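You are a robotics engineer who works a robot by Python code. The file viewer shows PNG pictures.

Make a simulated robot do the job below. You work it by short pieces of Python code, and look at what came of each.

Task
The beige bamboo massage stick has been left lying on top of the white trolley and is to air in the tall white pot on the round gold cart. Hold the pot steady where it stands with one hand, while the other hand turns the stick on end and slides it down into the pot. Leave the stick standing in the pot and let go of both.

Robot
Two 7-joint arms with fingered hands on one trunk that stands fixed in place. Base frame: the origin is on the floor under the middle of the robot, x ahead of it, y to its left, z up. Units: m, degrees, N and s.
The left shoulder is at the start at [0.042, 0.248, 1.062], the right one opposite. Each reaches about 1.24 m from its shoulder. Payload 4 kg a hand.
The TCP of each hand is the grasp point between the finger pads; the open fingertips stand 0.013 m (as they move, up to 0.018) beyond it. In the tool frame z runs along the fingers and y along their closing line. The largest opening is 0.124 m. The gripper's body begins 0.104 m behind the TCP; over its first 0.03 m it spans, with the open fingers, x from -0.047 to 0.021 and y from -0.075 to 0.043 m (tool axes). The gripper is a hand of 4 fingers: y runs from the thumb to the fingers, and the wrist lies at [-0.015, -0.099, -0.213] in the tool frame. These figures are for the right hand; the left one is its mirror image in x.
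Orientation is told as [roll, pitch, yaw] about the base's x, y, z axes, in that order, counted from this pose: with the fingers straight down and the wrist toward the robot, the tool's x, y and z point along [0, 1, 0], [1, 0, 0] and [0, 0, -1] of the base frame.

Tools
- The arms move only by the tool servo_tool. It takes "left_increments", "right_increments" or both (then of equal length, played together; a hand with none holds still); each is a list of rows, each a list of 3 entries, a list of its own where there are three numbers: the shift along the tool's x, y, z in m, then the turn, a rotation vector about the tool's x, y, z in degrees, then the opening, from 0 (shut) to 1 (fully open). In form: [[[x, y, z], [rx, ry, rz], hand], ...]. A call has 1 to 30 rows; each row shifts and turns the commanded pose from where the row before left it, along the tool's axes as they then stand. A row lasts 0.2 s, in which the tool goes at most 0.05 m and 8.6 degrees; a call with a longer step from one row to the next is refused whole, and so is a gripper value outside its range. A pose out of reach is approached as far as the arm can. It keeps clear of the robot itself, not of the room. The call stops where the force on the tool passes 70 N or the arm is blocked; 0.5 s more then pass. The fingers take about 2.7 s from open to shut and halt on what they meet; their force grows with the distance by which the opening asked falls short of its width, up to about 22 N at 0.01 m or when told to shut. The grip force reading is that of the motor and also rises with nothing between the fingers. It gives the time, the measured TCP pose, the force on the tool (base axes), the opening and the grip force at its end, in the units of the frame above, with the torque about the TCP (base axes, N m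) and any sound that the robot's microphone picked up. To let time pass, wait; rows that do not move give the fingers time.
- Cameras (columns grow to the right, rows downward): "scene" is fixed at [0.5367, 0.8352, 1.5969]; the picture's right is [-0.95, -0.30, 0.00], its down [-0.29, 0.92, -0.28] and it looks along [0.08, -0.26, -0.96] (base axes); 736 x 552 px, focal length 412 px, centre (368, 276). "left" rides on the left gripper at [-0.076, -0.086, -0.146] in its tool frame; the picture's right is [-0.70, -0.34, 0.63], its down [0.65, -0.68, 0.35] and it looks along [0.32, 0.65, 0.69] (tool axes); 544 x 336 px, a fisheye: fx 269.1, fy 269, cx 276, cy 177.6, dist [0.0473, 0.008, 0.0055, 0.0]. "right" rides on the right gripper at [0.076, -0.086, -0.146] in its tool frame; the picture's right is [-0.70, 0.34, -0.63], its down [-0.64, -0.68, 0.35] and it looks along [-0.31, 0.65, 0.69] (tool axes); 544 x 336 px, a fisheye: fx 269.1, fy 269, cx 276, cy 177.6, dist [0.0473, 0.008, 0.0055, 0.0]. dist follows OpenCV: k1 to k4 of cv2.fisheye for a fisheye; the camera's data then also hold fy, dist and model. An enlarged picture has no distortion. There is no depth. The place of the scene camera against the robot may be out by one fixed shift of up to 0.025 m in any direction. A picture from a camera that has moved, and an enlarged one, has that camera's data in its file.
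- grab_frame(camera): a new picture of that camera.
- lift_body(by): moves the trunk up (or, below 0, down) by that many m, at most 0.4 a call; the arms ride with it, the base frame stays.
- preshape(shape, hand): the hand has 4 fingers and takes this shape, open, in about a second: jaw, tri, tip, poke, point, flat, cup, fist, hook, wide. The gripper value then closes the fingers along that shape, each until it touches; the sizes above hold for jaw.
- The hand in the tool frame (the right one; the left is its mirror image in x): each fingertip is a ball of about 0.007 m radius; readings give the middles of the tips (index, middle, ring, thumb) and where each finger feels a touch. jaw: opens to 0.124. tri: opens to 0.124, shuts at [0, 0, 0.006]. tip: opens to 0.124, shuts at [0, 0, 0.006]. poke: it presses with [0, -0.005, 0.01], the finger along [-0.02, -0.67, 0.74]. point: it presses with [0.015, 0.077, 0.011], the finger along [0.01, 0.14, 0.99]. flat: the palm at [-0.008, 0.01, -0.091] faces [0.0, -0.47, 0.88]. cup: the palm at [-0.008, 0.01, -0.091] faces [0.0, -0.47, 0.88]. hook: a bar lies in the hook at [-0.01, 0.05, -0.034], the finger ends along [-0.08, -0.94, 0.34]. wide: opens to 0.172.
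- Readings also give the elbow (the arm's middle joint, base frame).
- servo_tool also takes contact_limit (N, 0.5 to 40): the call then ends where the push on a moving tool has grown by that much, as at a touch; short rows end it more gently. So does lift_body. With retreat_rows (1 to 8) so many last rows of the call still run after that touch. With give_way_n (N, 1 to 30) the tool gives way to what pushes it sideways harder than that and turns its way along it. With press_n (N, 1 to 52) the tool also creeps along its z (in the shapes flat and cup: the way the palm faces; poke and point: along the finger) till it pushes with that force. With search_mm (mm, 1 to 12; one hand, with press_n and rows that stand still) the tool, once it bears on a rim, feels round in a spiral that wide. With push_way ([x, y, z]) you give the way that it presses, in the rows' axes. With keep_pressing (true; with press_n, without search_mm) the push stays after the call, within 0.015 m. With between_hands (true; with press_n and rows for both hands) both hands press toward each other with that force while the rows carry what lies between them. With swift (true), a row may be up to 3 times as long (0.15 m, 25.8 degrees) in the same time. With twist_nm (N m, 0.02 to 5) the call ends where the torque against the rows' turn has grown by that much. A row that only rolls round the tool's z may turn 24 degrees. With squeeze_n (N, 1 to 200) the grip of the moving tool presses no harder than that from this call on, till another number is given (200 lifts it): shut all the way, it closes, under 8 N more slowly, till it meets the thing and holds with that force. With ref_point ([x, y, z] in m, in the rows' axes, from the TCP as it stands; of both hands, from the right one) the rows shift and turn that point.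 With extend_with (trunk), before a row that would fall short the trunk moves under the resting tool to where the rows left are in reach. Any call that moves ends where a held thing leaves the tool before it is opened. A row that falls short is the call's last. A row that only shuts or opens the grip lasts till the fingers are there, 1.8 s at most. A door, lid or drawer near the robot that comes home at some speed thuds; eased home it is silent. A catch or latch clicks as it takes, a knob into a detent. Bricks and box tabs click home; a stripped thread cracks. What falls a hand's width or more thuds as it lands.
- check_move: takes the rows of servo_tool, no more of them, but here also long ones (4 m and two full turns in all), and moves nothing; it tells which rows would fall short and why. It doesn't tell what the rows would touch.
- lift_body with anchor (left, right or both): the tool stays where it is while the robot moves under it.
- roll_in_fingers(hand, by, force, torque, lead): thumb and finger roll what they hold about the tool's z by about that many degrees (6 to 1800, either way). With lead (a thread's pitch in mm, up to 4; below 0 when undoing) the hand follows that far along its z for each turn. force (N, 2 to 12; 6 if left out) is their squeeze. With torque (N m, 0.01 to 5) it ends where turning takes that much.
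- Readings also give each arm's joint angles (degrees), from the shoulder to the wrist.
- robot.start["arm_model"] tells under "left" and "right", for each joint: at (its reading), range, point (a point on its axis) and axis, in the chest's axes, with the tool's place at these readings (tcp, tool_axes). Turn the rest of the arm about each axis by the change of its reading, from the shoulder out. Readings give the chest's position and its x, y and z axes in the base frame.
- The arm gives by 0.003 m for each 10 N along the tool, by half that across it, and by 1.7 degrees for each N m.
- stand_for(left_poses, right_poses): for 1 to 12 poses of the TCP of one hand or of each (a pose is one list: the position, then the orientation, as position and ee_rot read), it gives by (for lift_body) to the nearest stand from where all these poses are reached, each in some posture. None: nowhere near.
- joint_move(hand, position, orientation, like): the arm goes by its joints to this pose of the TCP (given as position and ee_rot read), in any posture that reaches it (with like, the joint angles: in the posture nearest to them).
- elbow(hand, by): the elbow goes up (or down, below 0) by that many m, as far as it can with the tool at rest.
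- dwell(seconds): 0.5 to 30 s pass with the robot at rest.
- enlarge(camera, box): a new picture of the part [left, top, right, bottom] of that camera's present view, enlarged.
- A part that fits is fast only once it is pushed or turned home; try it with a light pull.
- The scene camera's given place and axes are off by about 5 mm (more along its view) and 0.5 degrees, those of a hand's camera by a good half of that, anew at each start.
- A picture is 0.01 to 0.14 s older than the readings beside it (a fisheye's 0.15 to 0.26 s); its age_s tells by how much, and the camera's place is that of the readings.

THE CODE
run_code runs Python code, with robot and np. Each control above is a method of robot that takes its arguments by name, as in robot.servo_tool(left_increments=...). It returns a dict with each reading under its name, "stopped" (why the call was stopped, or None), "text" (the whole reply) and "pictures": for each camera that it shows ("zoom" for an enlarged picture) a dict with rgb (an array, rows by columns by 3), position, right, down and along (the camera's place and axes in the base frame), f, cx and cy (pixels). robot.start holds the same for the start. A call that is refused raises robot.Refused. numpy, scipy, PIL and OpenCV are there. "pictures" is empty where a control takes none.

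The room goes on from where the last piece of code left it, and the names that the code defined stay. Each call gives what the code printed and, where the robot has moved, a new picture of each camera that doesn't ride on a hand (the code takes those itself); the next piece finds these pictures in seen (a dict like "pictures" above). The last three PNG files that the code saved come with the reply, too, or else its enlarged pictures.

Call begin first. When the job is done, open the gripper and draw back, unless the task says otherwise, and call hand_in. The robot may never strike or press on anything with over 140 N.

Request:
begin()

```text
The code runs in /workdir/runs/start0.
clock: 0.0
left_position: [0.5599, 0.6745, 0.8843]
left_ee_rot: [-0.2, 0.1, 0.0]
left_force: [0.0, 0.3, 0.6]
left_moment: [0.0, -0.01, -0.01]
left_gripper_width: 0.1236
left_grip_force: 0.1
left_shape: jaw
left_fingertips: [[-0.0078, 0.0693, 0.0051], [0.0091, 0.069, 0.0039], [0.026, 0.07, 0.0006], [0.0005, -0.0695, 0.0011]]
left_joint angles: [9.0, 59.1, 32.0, 114.4, 64.1, -92.1, 6.0]
left_elbow: [0.0732, 0.7039, 0.8122]
right_position: [0.6285, 0.0677, 0.8092]
right_ee_rot: [-0.1, 0.1, 0.0]
right_force: [0.5, 0.3, 0.4]
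right_moment: [-0.01, 0.0, 0.05]
right_gripper_width: 0.1239
right_grip_force: 0.1
right_shape: jaw
right_fingertips: [[0.0077, 0.0686, 0.0048], [-0.0082, 0.0691, 0.0052], [-0.0258, 0.0698, -0.0004], [-0.0006, -0.0688, 0.0011]]
right_joint angles: [67.5, 18.4, -62.0, 119.4, 29.7, -110.8, 71.4]
right_elbow: [0.4798, -0.3803, 0.8118]
trunk travel left (down, up): [-0.225, 0.253]
chest position: [0.007, 0.0046, 1.0651]
chest axes: [[0.9876, -0.0006, -0.1571], [0.0, 1.0, -0.0037], [0.1571, 0.0037, 0.9876]]
at 0 s; pictures: scene
```

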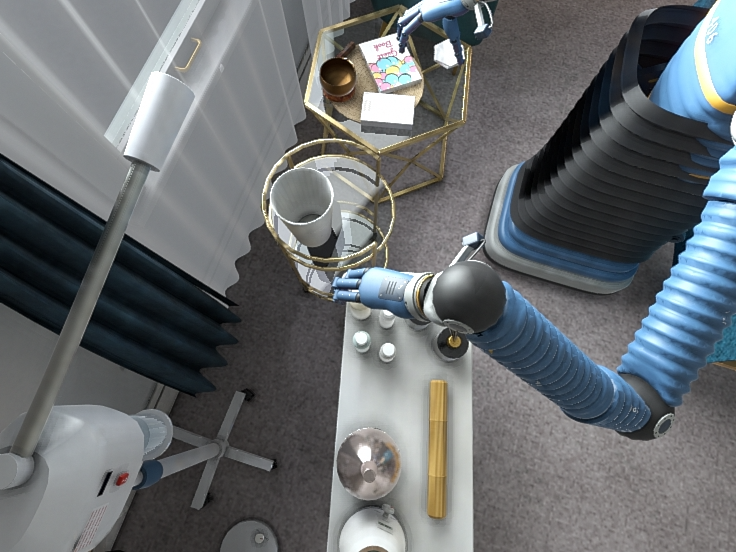

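```python
from PIL import Image
import json
print(robot.start.keys())
print(robot.start['arm_model'])
sc=robot.start['pictures']['scene']
print({k:v for k,v in sc.items() if k!='rgb'})
def save(p,name,scale=1):
    im=Image.fromarray(np.asarray(p['rgb']).astype(np.uint8))
    if scale!=1: im=im.resize((int(im.width*scale),int(im.height*scale)),Image.LANCZOS)
    im.save(name)
L=robot.grab_frame(camera='left'); R=robot.grab_frame(camera='right')
print(L['text'])
print({k:v for k,v in L['pictures']['left'].items() if k!='rgb'})
save(L['pictures']['left'],'l.png',2); save(R['pictures']['right'],'r.png',2)
z=robot.enlarge(camera='scene',box=[240,120,420,320]); save(z['pictures']['zoom'],'z.png')
print({k:v for k,v in z['pictures']['zoom'].items() if k!='rgb'})
```

```text
dict_keys(['stopped', 'text', 'clock', 'left_position', 'left_ee_rot', 'left_force', 'left_moment', 'left_gripper_width', 'left_grip_force', 'left_shape', 'left_fingertips', 'left_joint angles', 'left_elbow', 'right_position', 'right_ee_rot', 'right_force', 'right_moment', 'right_gripper_width', 'right_grip_force', 'right_shape', 'right_fingertips', 'right_joint angles', 'right_elbow', 'trunk travel left (down, up)', 'chest position', 'chest axes', 'pictures', 'arm_model'])
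{'left': {'at': [9.02, 59.08, 32.05, 114.45, 64.14, -92.15, 6.04], 'range': [[-66.0, 170.0], [-23.0, 147.0], [-147.0, 147.0], [2.0, 144.0], [-164.0, 164.0], [-115.0, 115.0], [-172.0, 172.0]], 'point': [[0.0352, 0.1588, 0.0021], [0.0351, 0.2441, 0.0024], [0.048, 0.3782, -0.0762], [0.1058, 0.7011, -0.2382], [0.2215, 0.717, -0.132], [0.4372, 0.6814, 0.1104], [0.4769, 0.6817, 0.0723]], 'axis': [[0.0006, -1.0, -0.0037], [0.987, 0.0, 0.1609], [-0.0822, -0.8598, 0.5039], [0.641, -0.4328, -0.6339], [-0.6607, 0.1092, -0.7427], [-0.0719, -0.994, -0.0822], [-0.7219, -0.005, 0.692]], 'slides': [False, False, False, False, False, False, False], 'tcp': [0.5691, 0.6677, -0.0843], 'tool_axes': [[-0.0009, 1.0, 0.0062], [0.9871, -0.0001, 0.1601], [0.1601, 0.0063, -0.9871]]}, 'right': {'at': [67.46, 18.42, -62.02, 119.39, 29.66, -110.78, 71.44], 'range': [[-66.0, 170.0], [-23.0, 147.0], [-147.0, 147.0], [2.0, 144.0], [-164.0, 164.0], [-115.0, 115.0], [-172.0, 172.0]], 'point': [[0.0354, -0.1667, 0.0009], [0.0354, -0.252, 0.0006], [0.1724, -0.3011, -0.0558], [0.5079, -0.3848, -0.1752], [0.5358, -0.2441, -0.1092], [0.5191, 0.0442, 0.0429], [0.5588, 0.0445, 0.0048]], 'axis': [[0.0006, -1.0, -0.0037], [-0.3795, 0.0032, -0.9252], [0.8779, -0.3142, -0.3613], [0.1983, -0.4482, 0.8717], [-0.0511, 0.8834, 0.4658], [0.6566, -0.3217, 0.6822], [0.7217, 0.0052, -0.6922]], 'slides': [False, False, False, False, False, False, False], 'tcp': [0.651, 0.0606, -0.1517], 'tool_axes': [[-0.0012, 1.0, 0.0063], [0.9872, 0.0002, 0.1598], [0.1598, 0.0064, -0.9871]]}}
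{'position': array([0.5367, 0.8352, 1.5969]), 'right': array([-0.9531, -0.3025,  0.    ]), 'down': array([-0.2908,  0.9161, -0.2762]), 'along': array([ 0.0836, -0.2633, -0.9611]), 'f': 411.5, 'cx': 368.0, 'cy': 276.0, 'age_s': 0.073}
taken
{'position': array([0.472 , 0.5992, 1.0297]), 'right': array([-0.336 , -0.6982, -0.6322]), 'down': array([-0.6823,  0.6431, -0.3476]), 'along': array([ 0.6492,  0.3145, -0.6925]), 'f': 269.1, 'cx': 276.0, 'cy': 177.6, 'fy': 269.0, 'dist': array([0.0473, 0.008 , 0.0055, 0.    ]), 'model': 'fisheye', 'age_s': 0.236}
{'position': array([0.5367, 0.8352, 1.5969]), 'right': array([-0.9531, -0.3025,  0.    ]), 'down': array([-0.2908,  0.9161, -0.2762]), 'along': array([ 0.0836, -0.2633, -0.9611]), 'f': 1135.9, 'cx': 472.9, 'cy': 430.6, 'age_s': 0.073}
at 0 s; pictures: l.png, r.png, z.png
```

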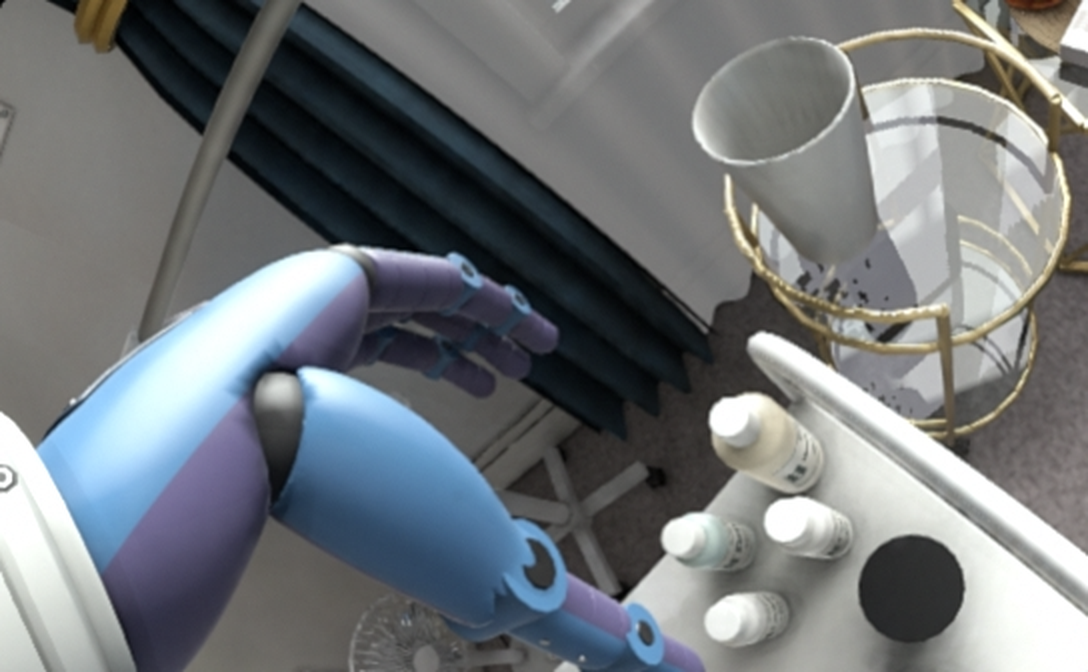

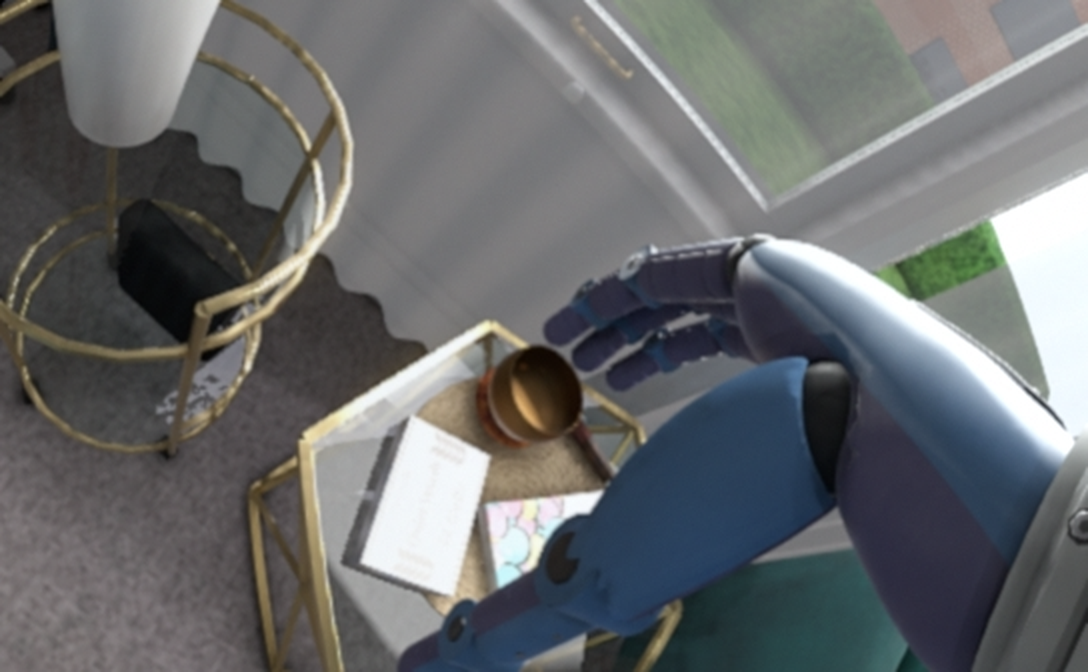

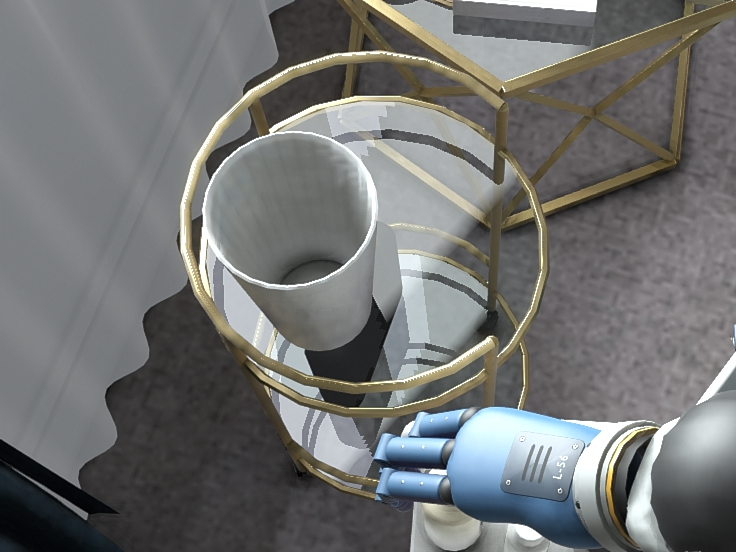

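```python
import cv2
from scipy.spatial.transform import Rotation as Rot
from scipy.optimize import least_squares
np.set_printoptions(precision=4,suppress=True)
def ray(p,u,v):
    x=(u-p['cx'])/p['f']; y=(v-p['cy'])/p.get('fy',p['f'])
    if p.get('model')=='fisheye':
        k=p['dist']; td=np.hypot(x,y); t=td
        for i in range(20):
            t=t-(t*(1+k[0]*t**2+k[1]*t**4+k[2]*t**6+k[3]*t**8)-td)/(1+3*k[0]*t**2+5*k[1]*t**4+7*k[2]*t**6)
        s=np.sin(t)/max(td,1e-9); d=np.array([x*s,y*s,np.cos(t)])
    else: d=np.array([x,y,1.])
    d=d[0]*np.array(p['right'])+d[1]*np.array(p['down'])+d[2]*np.array(p['along'])
    return np.array(p['position']),d/np.linalg.norm(d)
def proj(p,P):
    P=np.atleast_2d(P)-p['position']; x=P@p['right']; y=P@p['down']; z=P@p['along']
    if p.get('model')=='fisheye':
        k=p['dist']; r=np.hypot(x,y); t=np.arctan2(r,z); td=t*(1+k[0]*t**2+k[1]*t**4+k[2]*t**6)
        return np.c_[p['cx']+p['f']*td*x/r,p['cy']+p['fy']*td*y/r]
    return np.c_[p['cx']+p['f']*x/z,p['cy']+p['f']*y/z]
def atz(p,u,v,z):
    o,d=ray(p,u,v); return o+d*(z-o[2])/d[2]
def tri(*obs):
    A=np.zeros((3,3));b=np.zeros(3);rs=[ray(*o) for o in obs]
    for o,d in rs:
        M=np.eye(3)-np.outer(d,d);A+=M;b+=M@o
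    P=np.linalg.solve(A,b)
    return P,[np.linalg.norm(np.cross(P-o,d)) for o,d in rs]
L0=L['pictures']['left'];R0=R['pictures']['right'];Z0=z['pictures']['zoom']
zl=robot.enlarge(camera='left',box=[320,0,544,170])['pictures']['zoom']; save(zl,'zl.png')
zs=robot.enlarge(camera='scene',box=[310,290,530,552])['pictures']['zoom']; save(zs,'zs.png')
zr=robot.enlarge(camera='right',box=[0,0,220,170])['pictures']['zoom']; save(zr,'zr.png')
for q in (zl,zs,zr): print({k:v for k,v in q.items() if k!='rgb'},q['rgb'].shape)
print(tri((Z0,291,210),(L0,777/2,100/2)))
print(tri((Z0,492,343),(L0,944/2,312/2)))
print(tri((Z0,502,105),(L0,1057/2,100/2),(R0,202/2,310/2)))
```

```text
{'position': array([0.472 , 0.5992, 1.0297]), 'right': array([-0.336 , -0.6982, -0.6322]), 'down': array([-0.6823,  0.6431, -0.3476]), 'along': array([ 0.6492,  0.3145, -0.6925]), 'f': 363.1, 'cx': -60.1, 'cy': 477.2, 'age_s': 0.236} (544, 544, 3)
{'position': array([0.5367, 0.8352, 1.5969]), 'right': array([-0.9531, -0.3025,  0.    ]), 'down': array([-0.2908,  0.9161, -0.2762]), 'along': array([ 0.0836, -0.2633, -0.9611]), 'f': 867.1, 'cx': 258.4, 'cy': -29.5, 'age_s': 0.073} (552, 736, 3)
{'position': array([0.5418, 0.1419, 0.9546]), 'right': array([ 0.3382, -0.6952,  0.6344]), 'down': array([-0.6829, -0.6451, -0.3428]), 'along': array([ 0.6475, -0.3172, -0.6929]), 'f': 257.1, 'cx': 551.1, 'cy': 551.1, 'age_s': 0.236} (544, 544, 3)
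(array([0.8267, 0.4481, 0.6971]), [np.float64(0.0022110288384075178), np.float64(0.002211028838407521)])
(array([0.6349, 0.4654, 0.5692]), [np.float64(0.0009060639062743443), np.float64(0.0009060639062743757)])
(array([0.6976, 0.2265, 0.5819]), [np.float64(0.005434191336795915), np.float64(0.003051988454247948), np.float64(0.0034870129155051897)])
at 0 s; pictures: zl.png, zs.png, zr.png
```

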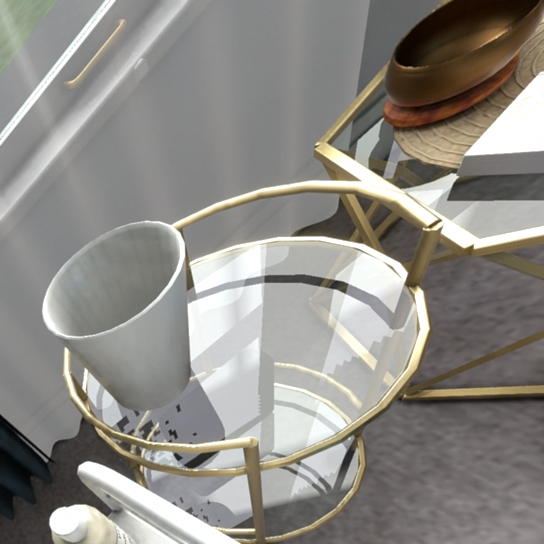

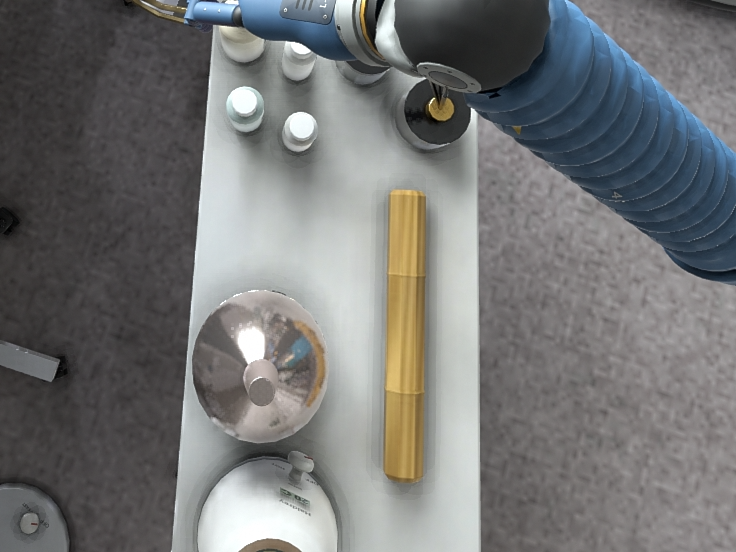

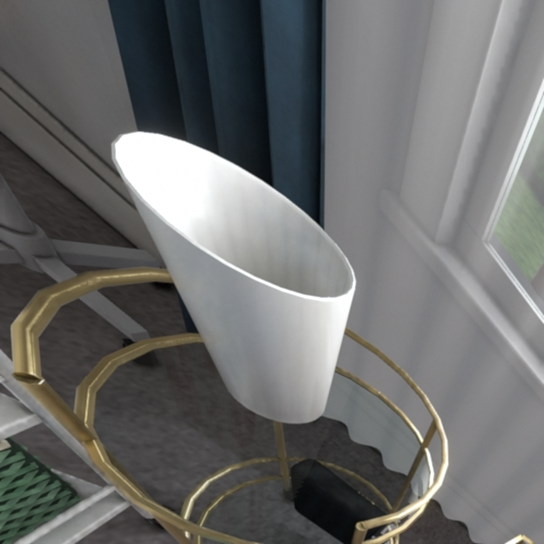

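```python
def circfit(obs,x0):
    def res(x):
        r=[]
        th=np.linspace(0,2*np.pi,720)
        C=np.c_[x[0]+x[3]*np.cos(th),x[1]+x[3]*np.sin(th),x[2]+0*th]
        for p,pts in obs:
            for u,v in pts:
                P=atz(p,u,v,x[2]); o,d=ray(p,u,v)
                e=np.hypot(P[0]-x[0],P[1]-x[1])-x[3]
                n=np.array([P[0]-x[0],P[1]-x[1],0]);n/=np.linalg.norm(n)
                t=np.cross([0,0,1],n); m=np.cross(t,d); m/=np.linalg.norm(m)
                r.append(e*abs(m@n))
        return r
    s=least_squares(res,x0); return s.x,np.round(s.fun,4)
rimZ=[(203,207),(300,131),(378,205),(300,289),(240,272),(232,152),(352,152),(360,256)]
rimL=[(43,312),(147,221),(187,250),(75,342),(140,321),(80,252)]
rimR=[(112,150),(128,132),(355,283),(325,300),(230,270),(250,172),(160,218)]
print(circfit([(Z0,rimZ),(zl,rimL),(zr,rimR)],[.83,.45,.7,.07]))
botZ=[(318,350),(290,343),(350,342),(365,325)]
botL=[(143,410),(122,404),(170,402),(187,385)]
botR=[(295,423),(260,415),(240,402),(318,419)]
print(circfit([(Z0,botZ),(zl,botL),(zr,botR)],[.83,.45,.5,.05]))
# bottles
print('bottle green',tri((zs,243,101),(L0,684/2,537/2)))
print('bottle white',tri((zs,301,126),(L0,726/2,624/2)))
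for zz in (0.6,0.65,0.7):
    a=atz(zs,408,191,zz);b=atz(zs,404,481,zz);print(zz,a,b,np.linalg.norm(a-b),np.linalg.norm(atz(zs,387,335,zz)-atz(zs,425,335,zz)))
```

```text
(array([0.8186, 0.4553, 0.7141, 0.0745]), array([ 0.0032,  0.004 , -0.0018, -0.0036, -0.0053,  0.0056,  0.0015,
       -0.0038,  0.0003, -0.0038, -0.0013,  0.0052,  0.0048, -0.0044,
        0.0012,  0.0014, -0.0036, -0.002 ,  0.0022,  0.0015,  0.0004]))
(array([0.8193, 0.4564, 0.5034, 0.0494]), array([-0.0025,  0.0014, -0.0017, -0.0016,  0.0007,  0.0009,  0.0008,
        0.0009, -0.0011,  0.0011,  0.0017, -0.0005]))
bottle green (array([0.5868, 0.7267, 0.6834]), [np.float64(0.0018686126949288364), np.float64(0.0018686126949288195)])
bottle white (array([0.521 , 0.7321, 0.6769]), [np.float64(0.0018281002232046835), np.float64(0.0018281002232050365)])
0.6 [0.3871 0.7554 0.6   ] [0.317 1.035 0.6  ] 0.2882568368827141 0.04055525012595854
0.65 [0.3946 0.7594 0.65  ] [0.328 1.025 0.65 ] 0.2737991762907433 0.03852118200849647
0.7 [0.4021 0.7634 0.7   ] [0.339 1.015 0.7  ] 0.25934151569877245 0.03648711389103441
at 0 s; pictures: none, as the robot has not moved
```

```python
R0m=np.array([[0,1,0],[1,0,0],[0,0,-1.]]).T
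def e2R(e): return Rot.from_euler('xyz',e,degrees=True).as_matrix()@R0m
def R2e(Rm): return Rot.from_matrix(Rm@R0m.T).as_euler('xyz',degrees=True)
S=dict(robot.start); grip={'left':1.0,'right':1.0}
def upd(r):
    global S
    for k,v in r.items():
        if k!='pictures': S[k]=v
    return r
def pose(h): return np.array(S[h+'_position']),e2R(S[h+'_ee_rot'])
def rows_to(p0,Ra,p1,Rb,g,step=0.03,ang=6,n=None):
    rv=Rot.from_matrix(Ra.T@Rb).as_rotvec()
    if n is None: n=max(1,int(np.ceil(max(np.linalg.norm(p1-p0)/step,np.degrees(np.linalg.norm(rv))/ang))))
    rows=[];Rc=Ra.copy();dR=Rot.from_rotvec(rv/n).as_matrix()
    for i in range(n):
        rows.append([(Rc.T@(p1-p0)/n).tolist(),np.degrees(rv/n).tolist(),g]);Rc=Rc@dR
    return rows
def show(h):
    print(h,'t',S['clock'],'pos',S[h+'_position'],'rot',S[h+'_ee_rot'],'F',S[h+'_force'],'M',S[h+'_moment'],'w',S[h+'_gripper_width'],'gf',S[h+'_grip_force'],'q',S[h+'_joint angles'],'elb',S[h+'_elbow'],'stop',S['stopped'])
def go(h,p,Rm=None,g=None,step=0.03,ang=6,check=False,**kw):
    p0,Ra=pose(h)
    if Rm is None: Rm=Ra
    if g is None: g=grip[h]
    rows=rows_to(p0,Ra,np.array(p,float),Rm,g,step,ang)
    if check:
        r=robot.check_move(**{h+'_increments':rows_to(p0,Ra,np.array(p,float),Rm,g,n=min(len(rows),30))}); print(r['text']); return r
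    grip[h]=g
    for i in range(0,len(rows),30):
        r=upd(robot.servo_tool(**{h+'_increments':rows[i:i+30]},**kw))
        if r['stopped']: break
    show(h); return r
def cam(c,name=None,scale=2):
    p=robot.grab_frame(camera=c)['pictures'][c]
    if name: save(p,name,scale)
    return p
def zoom(c,box,name=None,scale=1):
    p=robot.enlarge(camera=c,box=[int(b) for b in box])['pictures']['zoom']
    if name: save(p,name,scale)
    return p
go('left',[0.45,0.95,0.93],e2R([0,0,14]),check=True)
zz_=zoom('scene',[420,290,500,380],'z.png')
```

```text
every row is in reach
left fingertips at the last pose, as now bent (base frame): [[0.517, 0.958, 0.928], [0.513, 0.974, 0.928], [0.51, 0.991, 0.933], [0.381, 0.932, 0.931]]
at 0 s; pictures: scene, z.png
```

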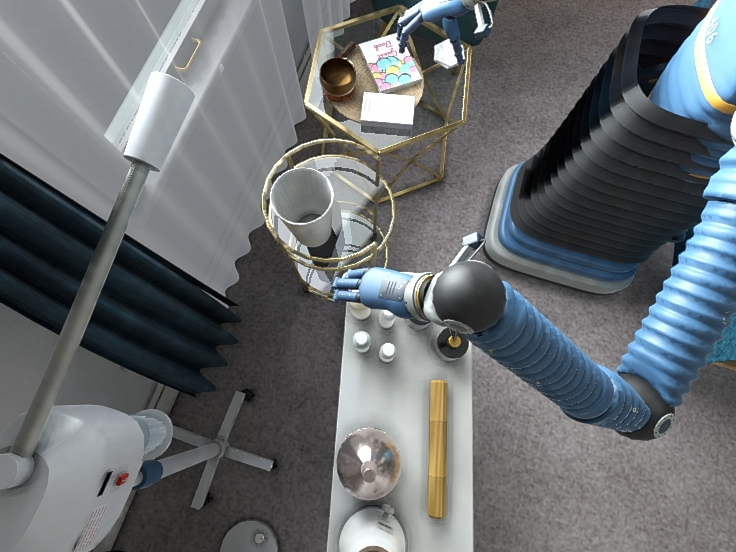

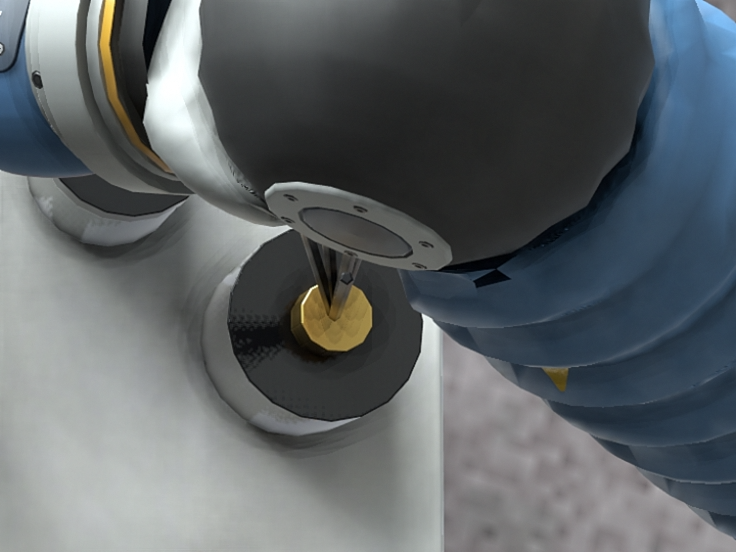

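```python
go('left',[0.56,0.70,0.95])
go('left',[0.42,0.98,0.95],e2R([0,0,14]))
L1=cam('left','l.png')
zl1=zoom('left',[300,120,544,336],'zl.png',1.5)
```

```text
left t 1.7 pos [0.5581, 0.6968, 0.9502] rot [-0.2, 0.1, 0.0] F [-0.5, 0.8, 0.0] M [0.0, -0.03, 0.01] w 0.1236 gf 0.1 q [13.5, 64.5, 32.4, 110.9, 69.0, -95.0, 6.0] elb [0.0883, 0.7269, 0.8572] stop None
left t 4.3 pos [0.4215, 0.9813, 0.9518] rot [-0.1, -0.1, 13.9] F [0.9, 0.3, -0.1] M [0.02, 0.01, 0.02] w 0.1237 gf 0.2 q [5.8, 62.9, 58.5, 86.8, 60.4, -99.6, -17.1] elb [0.0501, 0.7239, 0.854] stop None
at 4 s; pictures: scene, l.png, zl.png
```

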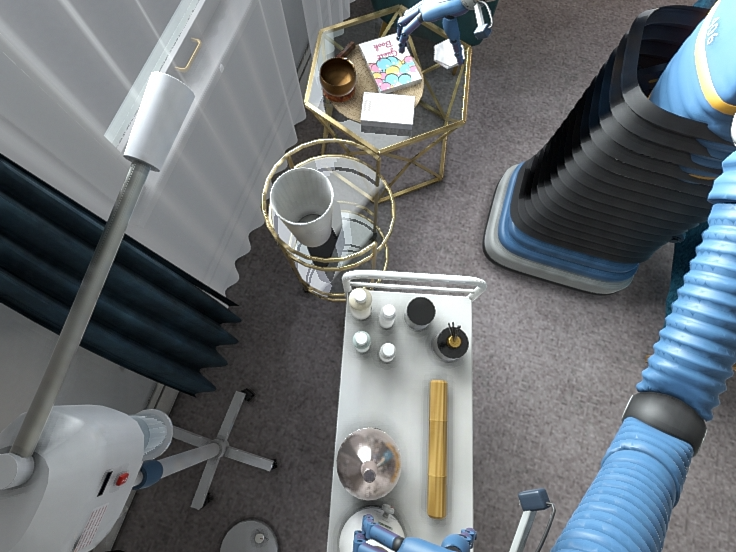

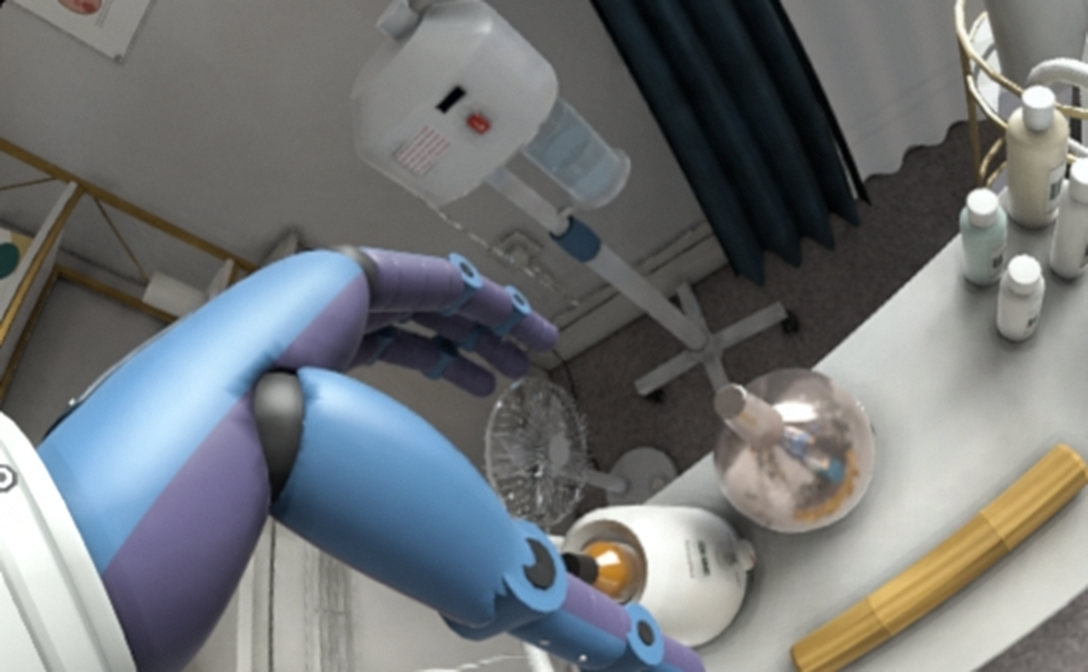

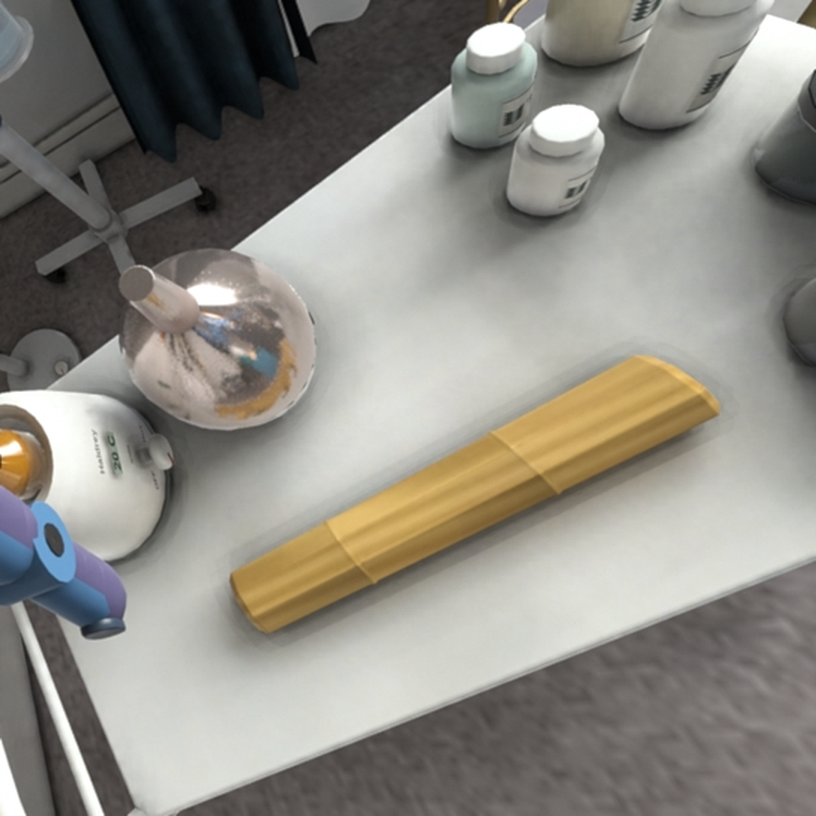

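```python
zs1=zoom('scene',[330,260,510,530],'zs.png')
go('left',[0.30,0.98,0.86],e2R([0,0,14]))
L2=cam('left','l.png')
zl2=zoom('left',[300,60,544,304],'zl.png',1.5)
```

```text
left t 5.9 pos [0.2983, 0.9802, 0.8611] rot [0.2, -0.2, 13.9] F [0.2, -0.5, 0.4] M [-0.01, 0.01, -0.02] w 0.1237 gf 0.0 q [-4.2, 50.4, 73.7, 94.4, 58.5, -102.3, -26.1] elb [-0.0155, 0.6714, 0.7627] stop None
at 6 s; pictures: scene, zs.png, l.png, zl.png
```

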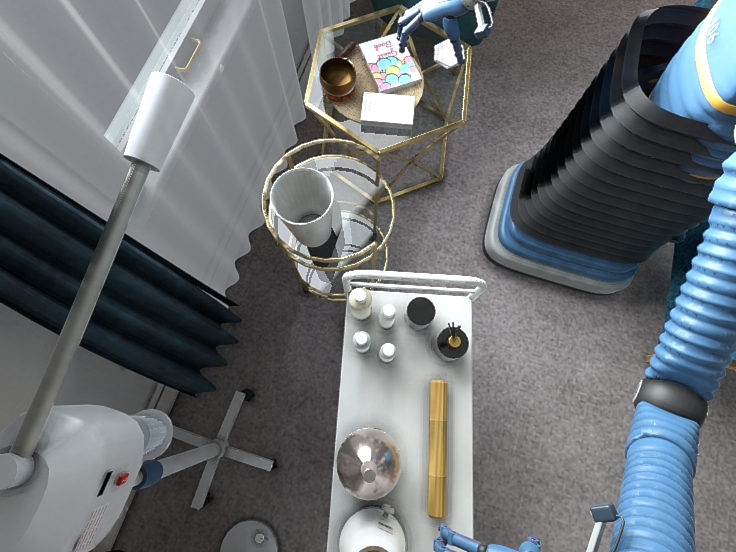

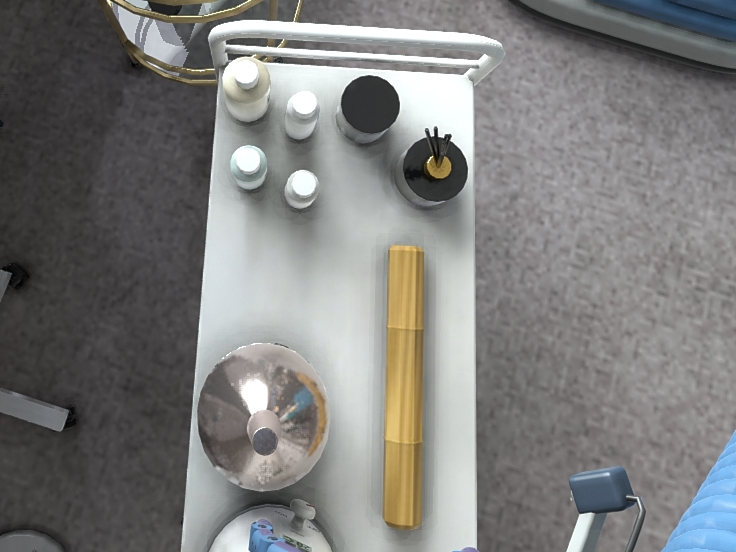

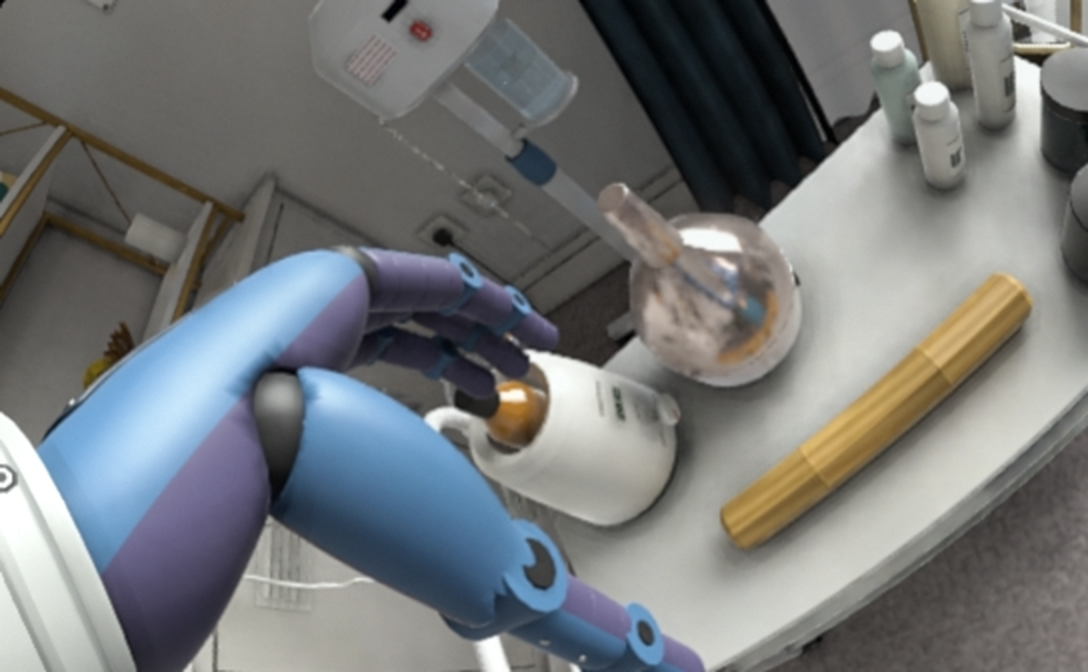

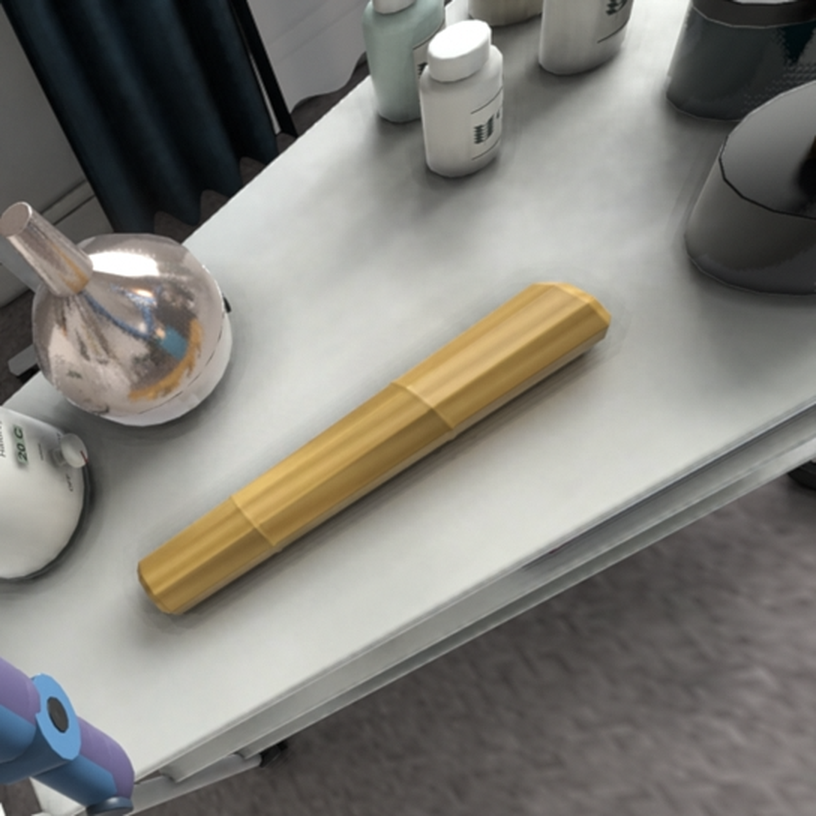

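```python
def mid(p,a,b,s=1):
    d=ray(p,a[0]/s,a[1]/s)[1]+ray(p,b[0]/s,b[1]/s)[1]
    uv=proj(p,p['position']+d)[0]
    ang=np.arccos(ray(p,a[0]/s,a[1]/s)[1]@ray(p,b[0]/s,b[1]/s)[1])
    return (p,uv[0],uv[1]),ang
feat={'node1':[mid(zl1,(490,431),(561,493),1.5),mid(zl2,(390,382),(454,438),1.5),mid(zs1,(387,328),(424,329))],
      'node2':[mid(zl1,(326,520),(377,583),1.5),mid(zl2,(231,496),(279,551),1.5),mid(zs1,(385,441),(422,442))],
      'end1':[mid(zl1,(634,355),(719,413),1.5),mid(zl2,(533,283),(606,337),1.5),mid(zs1,(389,249),(424,250))],
      'end2':[mid(zl1,(231,573),(270,632),1.5),mid(zl2,(139,563),(175,614),1.5),mid(zs1,(383,522),(421,524))]}
for k,v in feat.items():
    P,e=tri(v[0][0],v[1][0]); P3,e3=tri(*[a[0] for a in v])
    print(k,P,np.round(e,4),P3,np.round(e3,4),[round(2*np.linalg.norm(P-a[0][0]['position'])*np.sin(a[1]/2),4) for a in v])
print('vase top',tri((zl1,137/1.5,283/1.5),(zl2,15/1.5,220/1.5)),tri((zl1,137/1.5,283/1.5),(zl2,15/1.5,220/1.5),(zs1,265,441)))
print('vase body',tri((zl1,217/1.5,340/1.5),(zl2,132/1.5,330/1.5),(zs1,263,416)))
print('white bottle',tri((zl1,565/1.5,123/1.5),(zl2,459/1.5,42/1.5),(L0,726/2,624/2)),tri((zl1,565/1.5,123/1.5),(zl2,459/1.5,42/1.5),(zs1,303,185)))
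zl3=zoom('left',[420,0,544,200],'zl.png',1.5)
```

```text
node1 [0.3711 0.8356 0.5785] [0.0001 0.0001] [0.367  0.8391 0.598 ] [0.0039 0.0025 0.0032] [np.float64(0.0423), np.float64(0.045), np.float64(0.0417)]
node2 [0.3406 0.9511 0.5799] [0.0006 0.0006] [0.3384 0.9514 0.592 ] [0.0027 0.0027 0.0042] [np.float64(0.0422), np.float64(0.0437), np.float64(0.0402)]
end1 [0.3934 0.7508 0.5778] [0.0002 0.0002] [0.3881 0.7572 0.5977] [0.0039 0.0022 0.0021] [np.float64(0.0404), np.float64(0.0433), np.float64(0.0404)]
end2 [0.3204 1.0297 0.5815] [0.0007 0.0007] [0.319  1.0296 0.5878] [0.0019 0.0027 0.0041] [np.float64(0.0398), np.float64(0.0401), np.float64(0.0403)]
vase top (array([0.4993, 0.9683, 0.7807]), [np.float64(0.00042404342622156946), np.float64(0.0004240434262217676)]) (array([0.4931, 0.9668, 0.788 ]), [np.float64(0.0026571146582767507), np.float64(0.0019204074980892119), np.float64(0.002108766382938404)])
vase body (array([0.4929, 0.9663, 0.63  ]), [np.float64(0.001828048328499267), np.float64(0.0040210314682956865), np.float64(0.005491048177665179)])
white bottle (array([0.5213, 0.7319, 0.6782]), [np.float64(0.004353723318498362), np.float64(0.0023672028835326022), np.float64(0.002241733165554273)]) (array([0.5233, 0.7315, 0.6759]), [np.float64(0.003278470428819739), np.float64(0.0026858373415158325), np.float64(0.0017232390129306003)])
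at 6 s; pictures: zl.png
```

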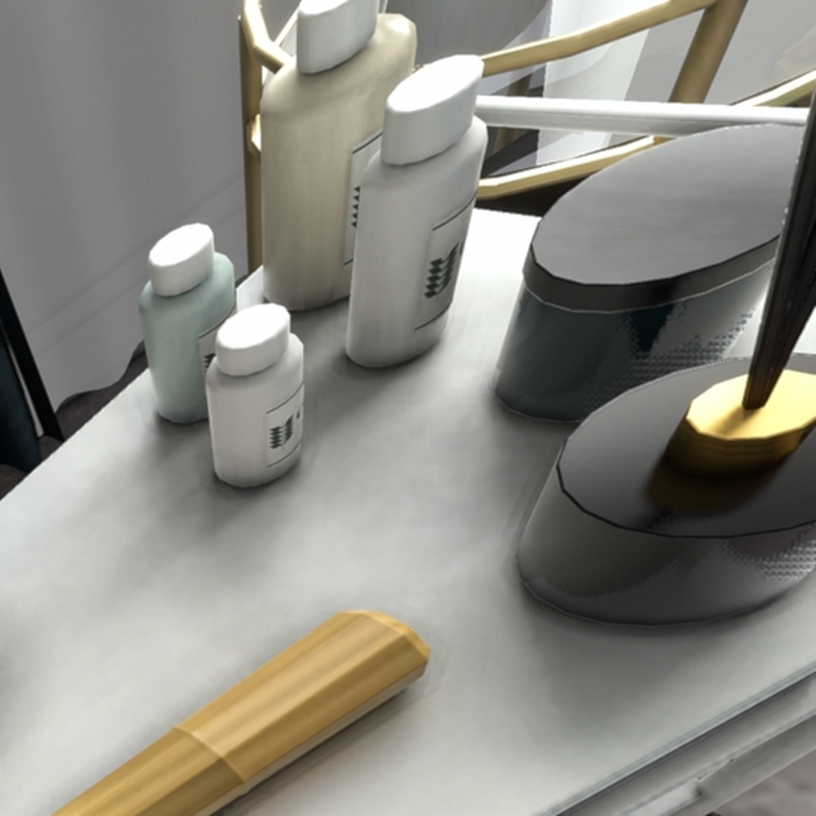

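```python
go('left',[0.29,0.84,0.92],e2R([0,0,-8]))
L3=cam('left','l.png')
zl3=zoom('left',[320,110,544,334],'zl.png',1.5)
```

```text
left t 7.6 pos [0.2912, 0.8392, 0.9172] rot [0.4, 0.3, -8.0] F [-0.1, 0.4, -0.1] M [0.01, 0.01, 0.01] w 0.1237 gf 0.1 q [-25.4, 52.0, 80.5, 109.5, 85.0, -100.6, -24.3] elb [-0.1171, 0.6807, 0.8209] stop None
at 8 s; pictures: scene, l.png, zl.png
```

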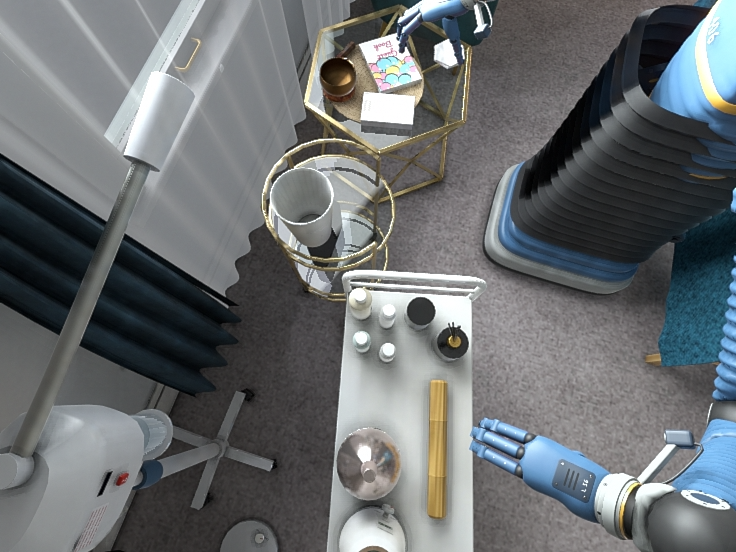

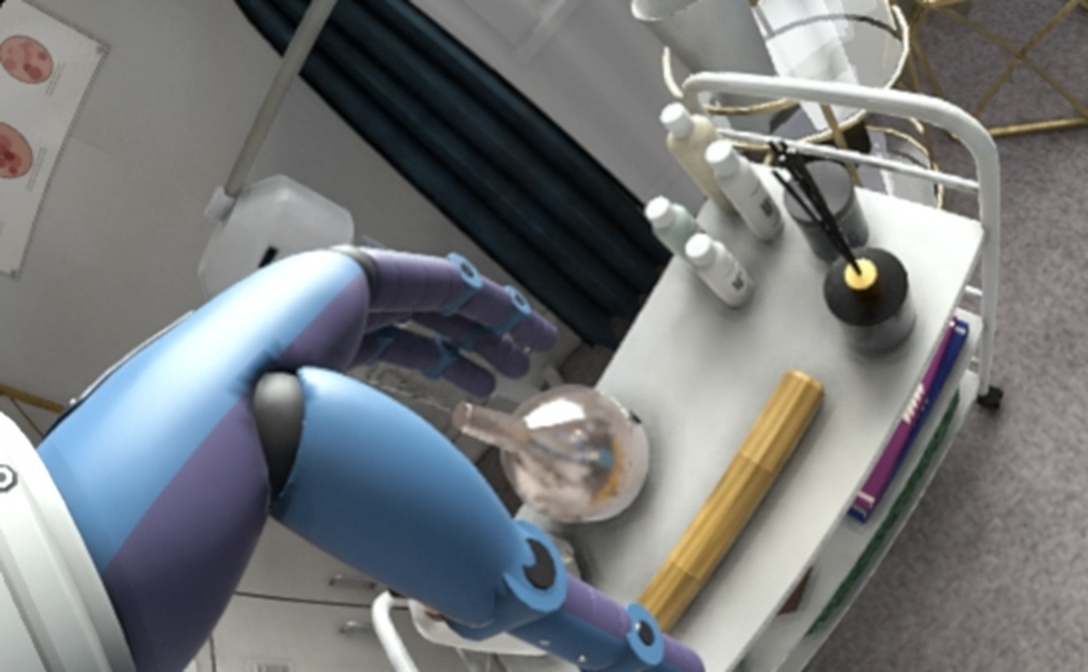

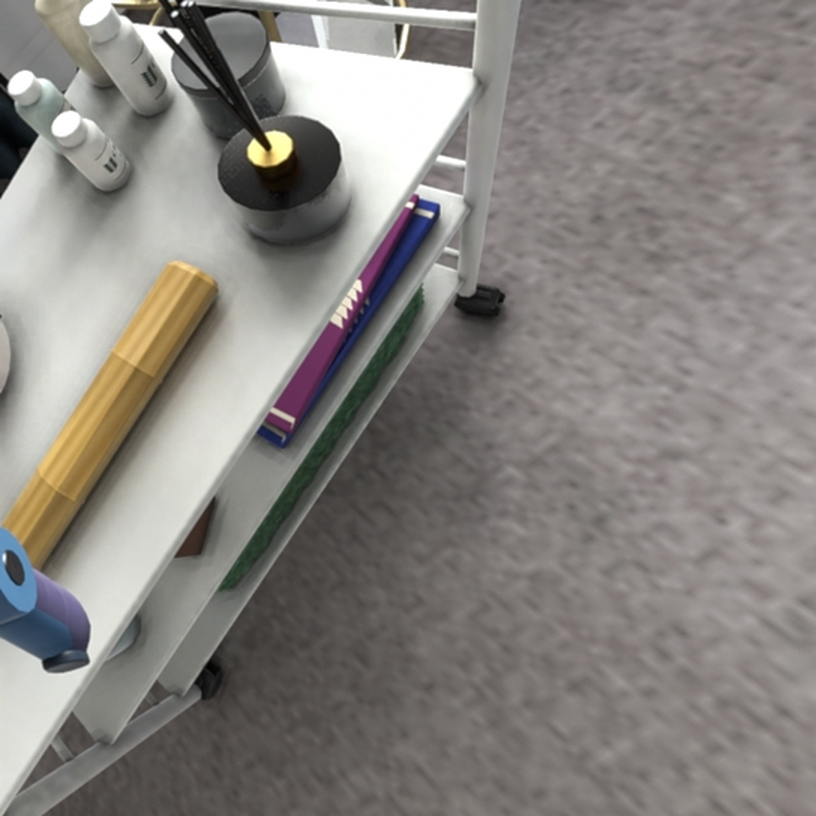

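```python
def px(p,u,v,s=1): return (p,u/s,v/s)
pts={'node1':[a[0] for a in feat['node1']]+[mid(zl3,(111,352),(159,378),1.5)[0]],
'node2':[a[0] for a in feat['node2']]+[mid(zl3,(36,471),(78,503),1.5)[0]],
'end1':[a[0] for a in feat['end1']]+[mid(zl3,(167,265),(217,290),1.5)[0]],
'end2':[a[0] for a in feat['end2']],
'vtop':[px(zl1,137,283,1.5),px(zl2,15,220,1.5),px(zs1,265,441),px(L3,462,417,2)],
'wb':[px(zl1,565,123,1.5),px(zl2,459,42,1.5),px(zs1,303,185),px(L0,726,624,2),px(zl3,64,125,1.5)],
'gb':[px(zl1,496,41,1.5),px(zs1,249,160),px(L0,684,537,2),px(zl3,21,85,1.5),px(L2,886,40,2)],
'cap':[px(zs1,438,166),px(zl3,270,150,1.5)],
'reed':[px(zs1,437,131),px(L3,785,158,2)],
'rail1':[(Z0,492,343),px(L0,944,312,2)],
'handle':[px(zs1,497,44),px(L3,975,120,2)],
'corner':[px(zs1,472,76),px(zl3,474,72,1.5)],
}
names=list(pts)
def isscene(p): return abs(p['position'][2]-1.5969)<1e-3
def corr(p,x):
    q=dict(p)
    if isscene(p):
        q['position']=p['position']+x[0:3]; Rr=Rot.from_rotvec(x[3:6]).as_matrix()
    else:
        B=np.c_[p['right'],p['down'],p['along']]
        q['position']=p['position']+B@x[6:9]; Rr=Rot.from_rotvec(B@x[9:12]).as_matrix()
    for k in ('right','down','along'): q[k]=Rr@p[k]
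    return q
def res(x):
    r=list(x[0:3]/0.015)+list(x[3:6]/np.radians(.5))+list(x[6:9]/0.003)+list(x[9:12]/np.radians(.3))
    for i,n in enumerate(names):
        P=x[12+3*i:15+3*i]
        for p,u,v in pts[n]:
            o,d=ray(corr(p,x),u,v); w=P-o
            r+=list(np.cross(w/np.linalg.norm(w),d)/(0.0015 if isscene(p) else 0.003))
    return r
x0=np.r_[np.zeros(12),np.concatenate([tri(*pts[n])[0] for n in names])]
s=least_squares(res,x0); X=s.x; print(s.cost,X[:3],np.degrees(X[3:6]),X[6:9],np.degrees(X[9:12]))
for i,n in enumerate(names): print(n,X[12+3*i:15+3*i])
print(atz(corr(sc,X),690,300,0.45),atz(corr(sc,X),650,358,0.0))
```

```text
50.20286657985688 [ 0.003   0.0037 -0.0156] [-0.7031  0.5581 -0.1329] [ 0.0024  0.0002 -0.0027] [-0.3981  0.5463  0.0961]
node1 [0.3615 0.8324 0.5953]
node2 [0.333  0.9444 0.5947]
end1 [0.3822 0.7509 0.5952]
end2 [0.3131 1.0227 0.5843]
vtop [0.4894 0.9609 0.7854]
wb [0.5147 0.7271 0.6786]
gb [0.5785 0.7215 0.6874]
cap [0.3811 0.6599 0.6614]
reed [0.413  0.6559 0.7919]
rail1 [0.6255 0.4625 0.5725]
handle [0.361  0.524  0.7169]
corner [0.3548 0.5271 0.5822]
[-0.2689  0.3032  0.45  ] [-0.4629  0.3691  0.    ]
at 8 s; pictures: none, as the robot has not moved
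```

```python
Zu=np.array([0,0,1.])
def Lgrasp(u,t):
    t=np.radians(t); z=-np.cos(t)*Zu+np.sin(t)*u; x=np.cos(t)*u+np.sin(t)*Zu
    return np.c_[x,np.cross(z,x),z]
def Lins(a,t):
    a=np.radians(a);t=np.radians(t);h=np.array([np.cos(a),np.sin(a),0])
    z=np.cos(t)*h-np.sin(t)*Zu; x=-np.cos(t)*Zu-np.sin(t)*h
    return np.c_[x,np.cross(z,x),z]
def Rside(a,t):
    a=np.radians(a);t=np.radians(t);h=np.array([np.cos(a),np.sin(a),0])
    z=np.cos(t)*h-np.sin(t)*Zu; x=np.cos(t)*Zu+np.sin(t)*h
    return np.c_[x,np.cross(z,x),z]
u=np.array([-0.245,0.97,0]);u/=np.linalg.norm(u)
P6=lambda p,Rm:[float(v) for v in list(p)+list(R2e(Rm))]
lp=[P6([0.372,0.795,0.59],Lgrasp(u,20)),P6([0.372,0.795,0.9],Lgrasp(u,20)),P6([0.815,0.455,1.0],Lins(-30,20)),P6([0.815,0.455,0.75],Lins(-30,20))]
for a in (55,70,85):
    rp=[P6([0.815,0.455,0.64],Rside(a,12))]*4
    print(a,robot.stand_for(left_poses=lp,right_poses=rp)['text'])
go('left',[0.372,0.795,0.59],Lgrasp(u,20),check=True)
go('right',[0.815,0.455,0.64],Rside(70,12),check=True)
from PIL import ImageDraw
def draw(p,Ps,name,scale=2,col='red'):
    im=Image.fromarray(np.asarray(p['rgb']).astype(np.uint8)).resize((int(p['rgb'].shape[1]*scale),int(p['rgb'].shape[0]*scale)),Image.LANCZOS)
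    d=ImageDraw.Draw(im)
    for a,b in proj(p,np.array(Ps)):
        a=(a)*scale;b=(b)*scale
        d.ellipse([a-2,b-2,a+2,b+2],outline=col)
    im.save(name)
def tips(h):
    p,Rm=pose(h); return p+np.array(S[h+'_fingertips'])@Rm.T
upd(robot.dwell(seconds=0.5)); show('left')
zt=zoom('left',[200,120,400,336]); draw(zt,tips('left'),'t.png',1.5)
zs2=zoom('scene',[420,370,600,505]); draw(zs2,tips('left'),'t2.png',1)
```

```text
55 by: -0.2
70 by: -0.2
85 by: -0.2
every row is in reach
left fingertips at the last pose, as now bent (base frame): [[0.44, 0.806, 0.584], [0.436, 0.822, 0.59], [0.434, 0.836, 0.601], [0.305, 0.778, 0.591]]
every row is in reach
right fingertips at the last pose, as now bent (base frame): [[0.882, 0.436, 0.649], [0.881, 0.433, 0.633], [0.879, 0.425, 0.617], [0.75, 0.478, 0.642]]
left t 8.1 pos [0.2911, 0.8395, 0.9173] rot [0.3, 0.1, -8.0] F [-0.5, 0.5, -0.2] M [0.01, 0.0, 0.0] w 0.1237 gf 0.1 q [-25.4, 52.1, 80.5, 109.4, 85.0, -100.6, -24.2] elb [-0.1171, 0.6807, 0.8209] stop None
at 8 s; pictures: scene, t.png, t2.png
```

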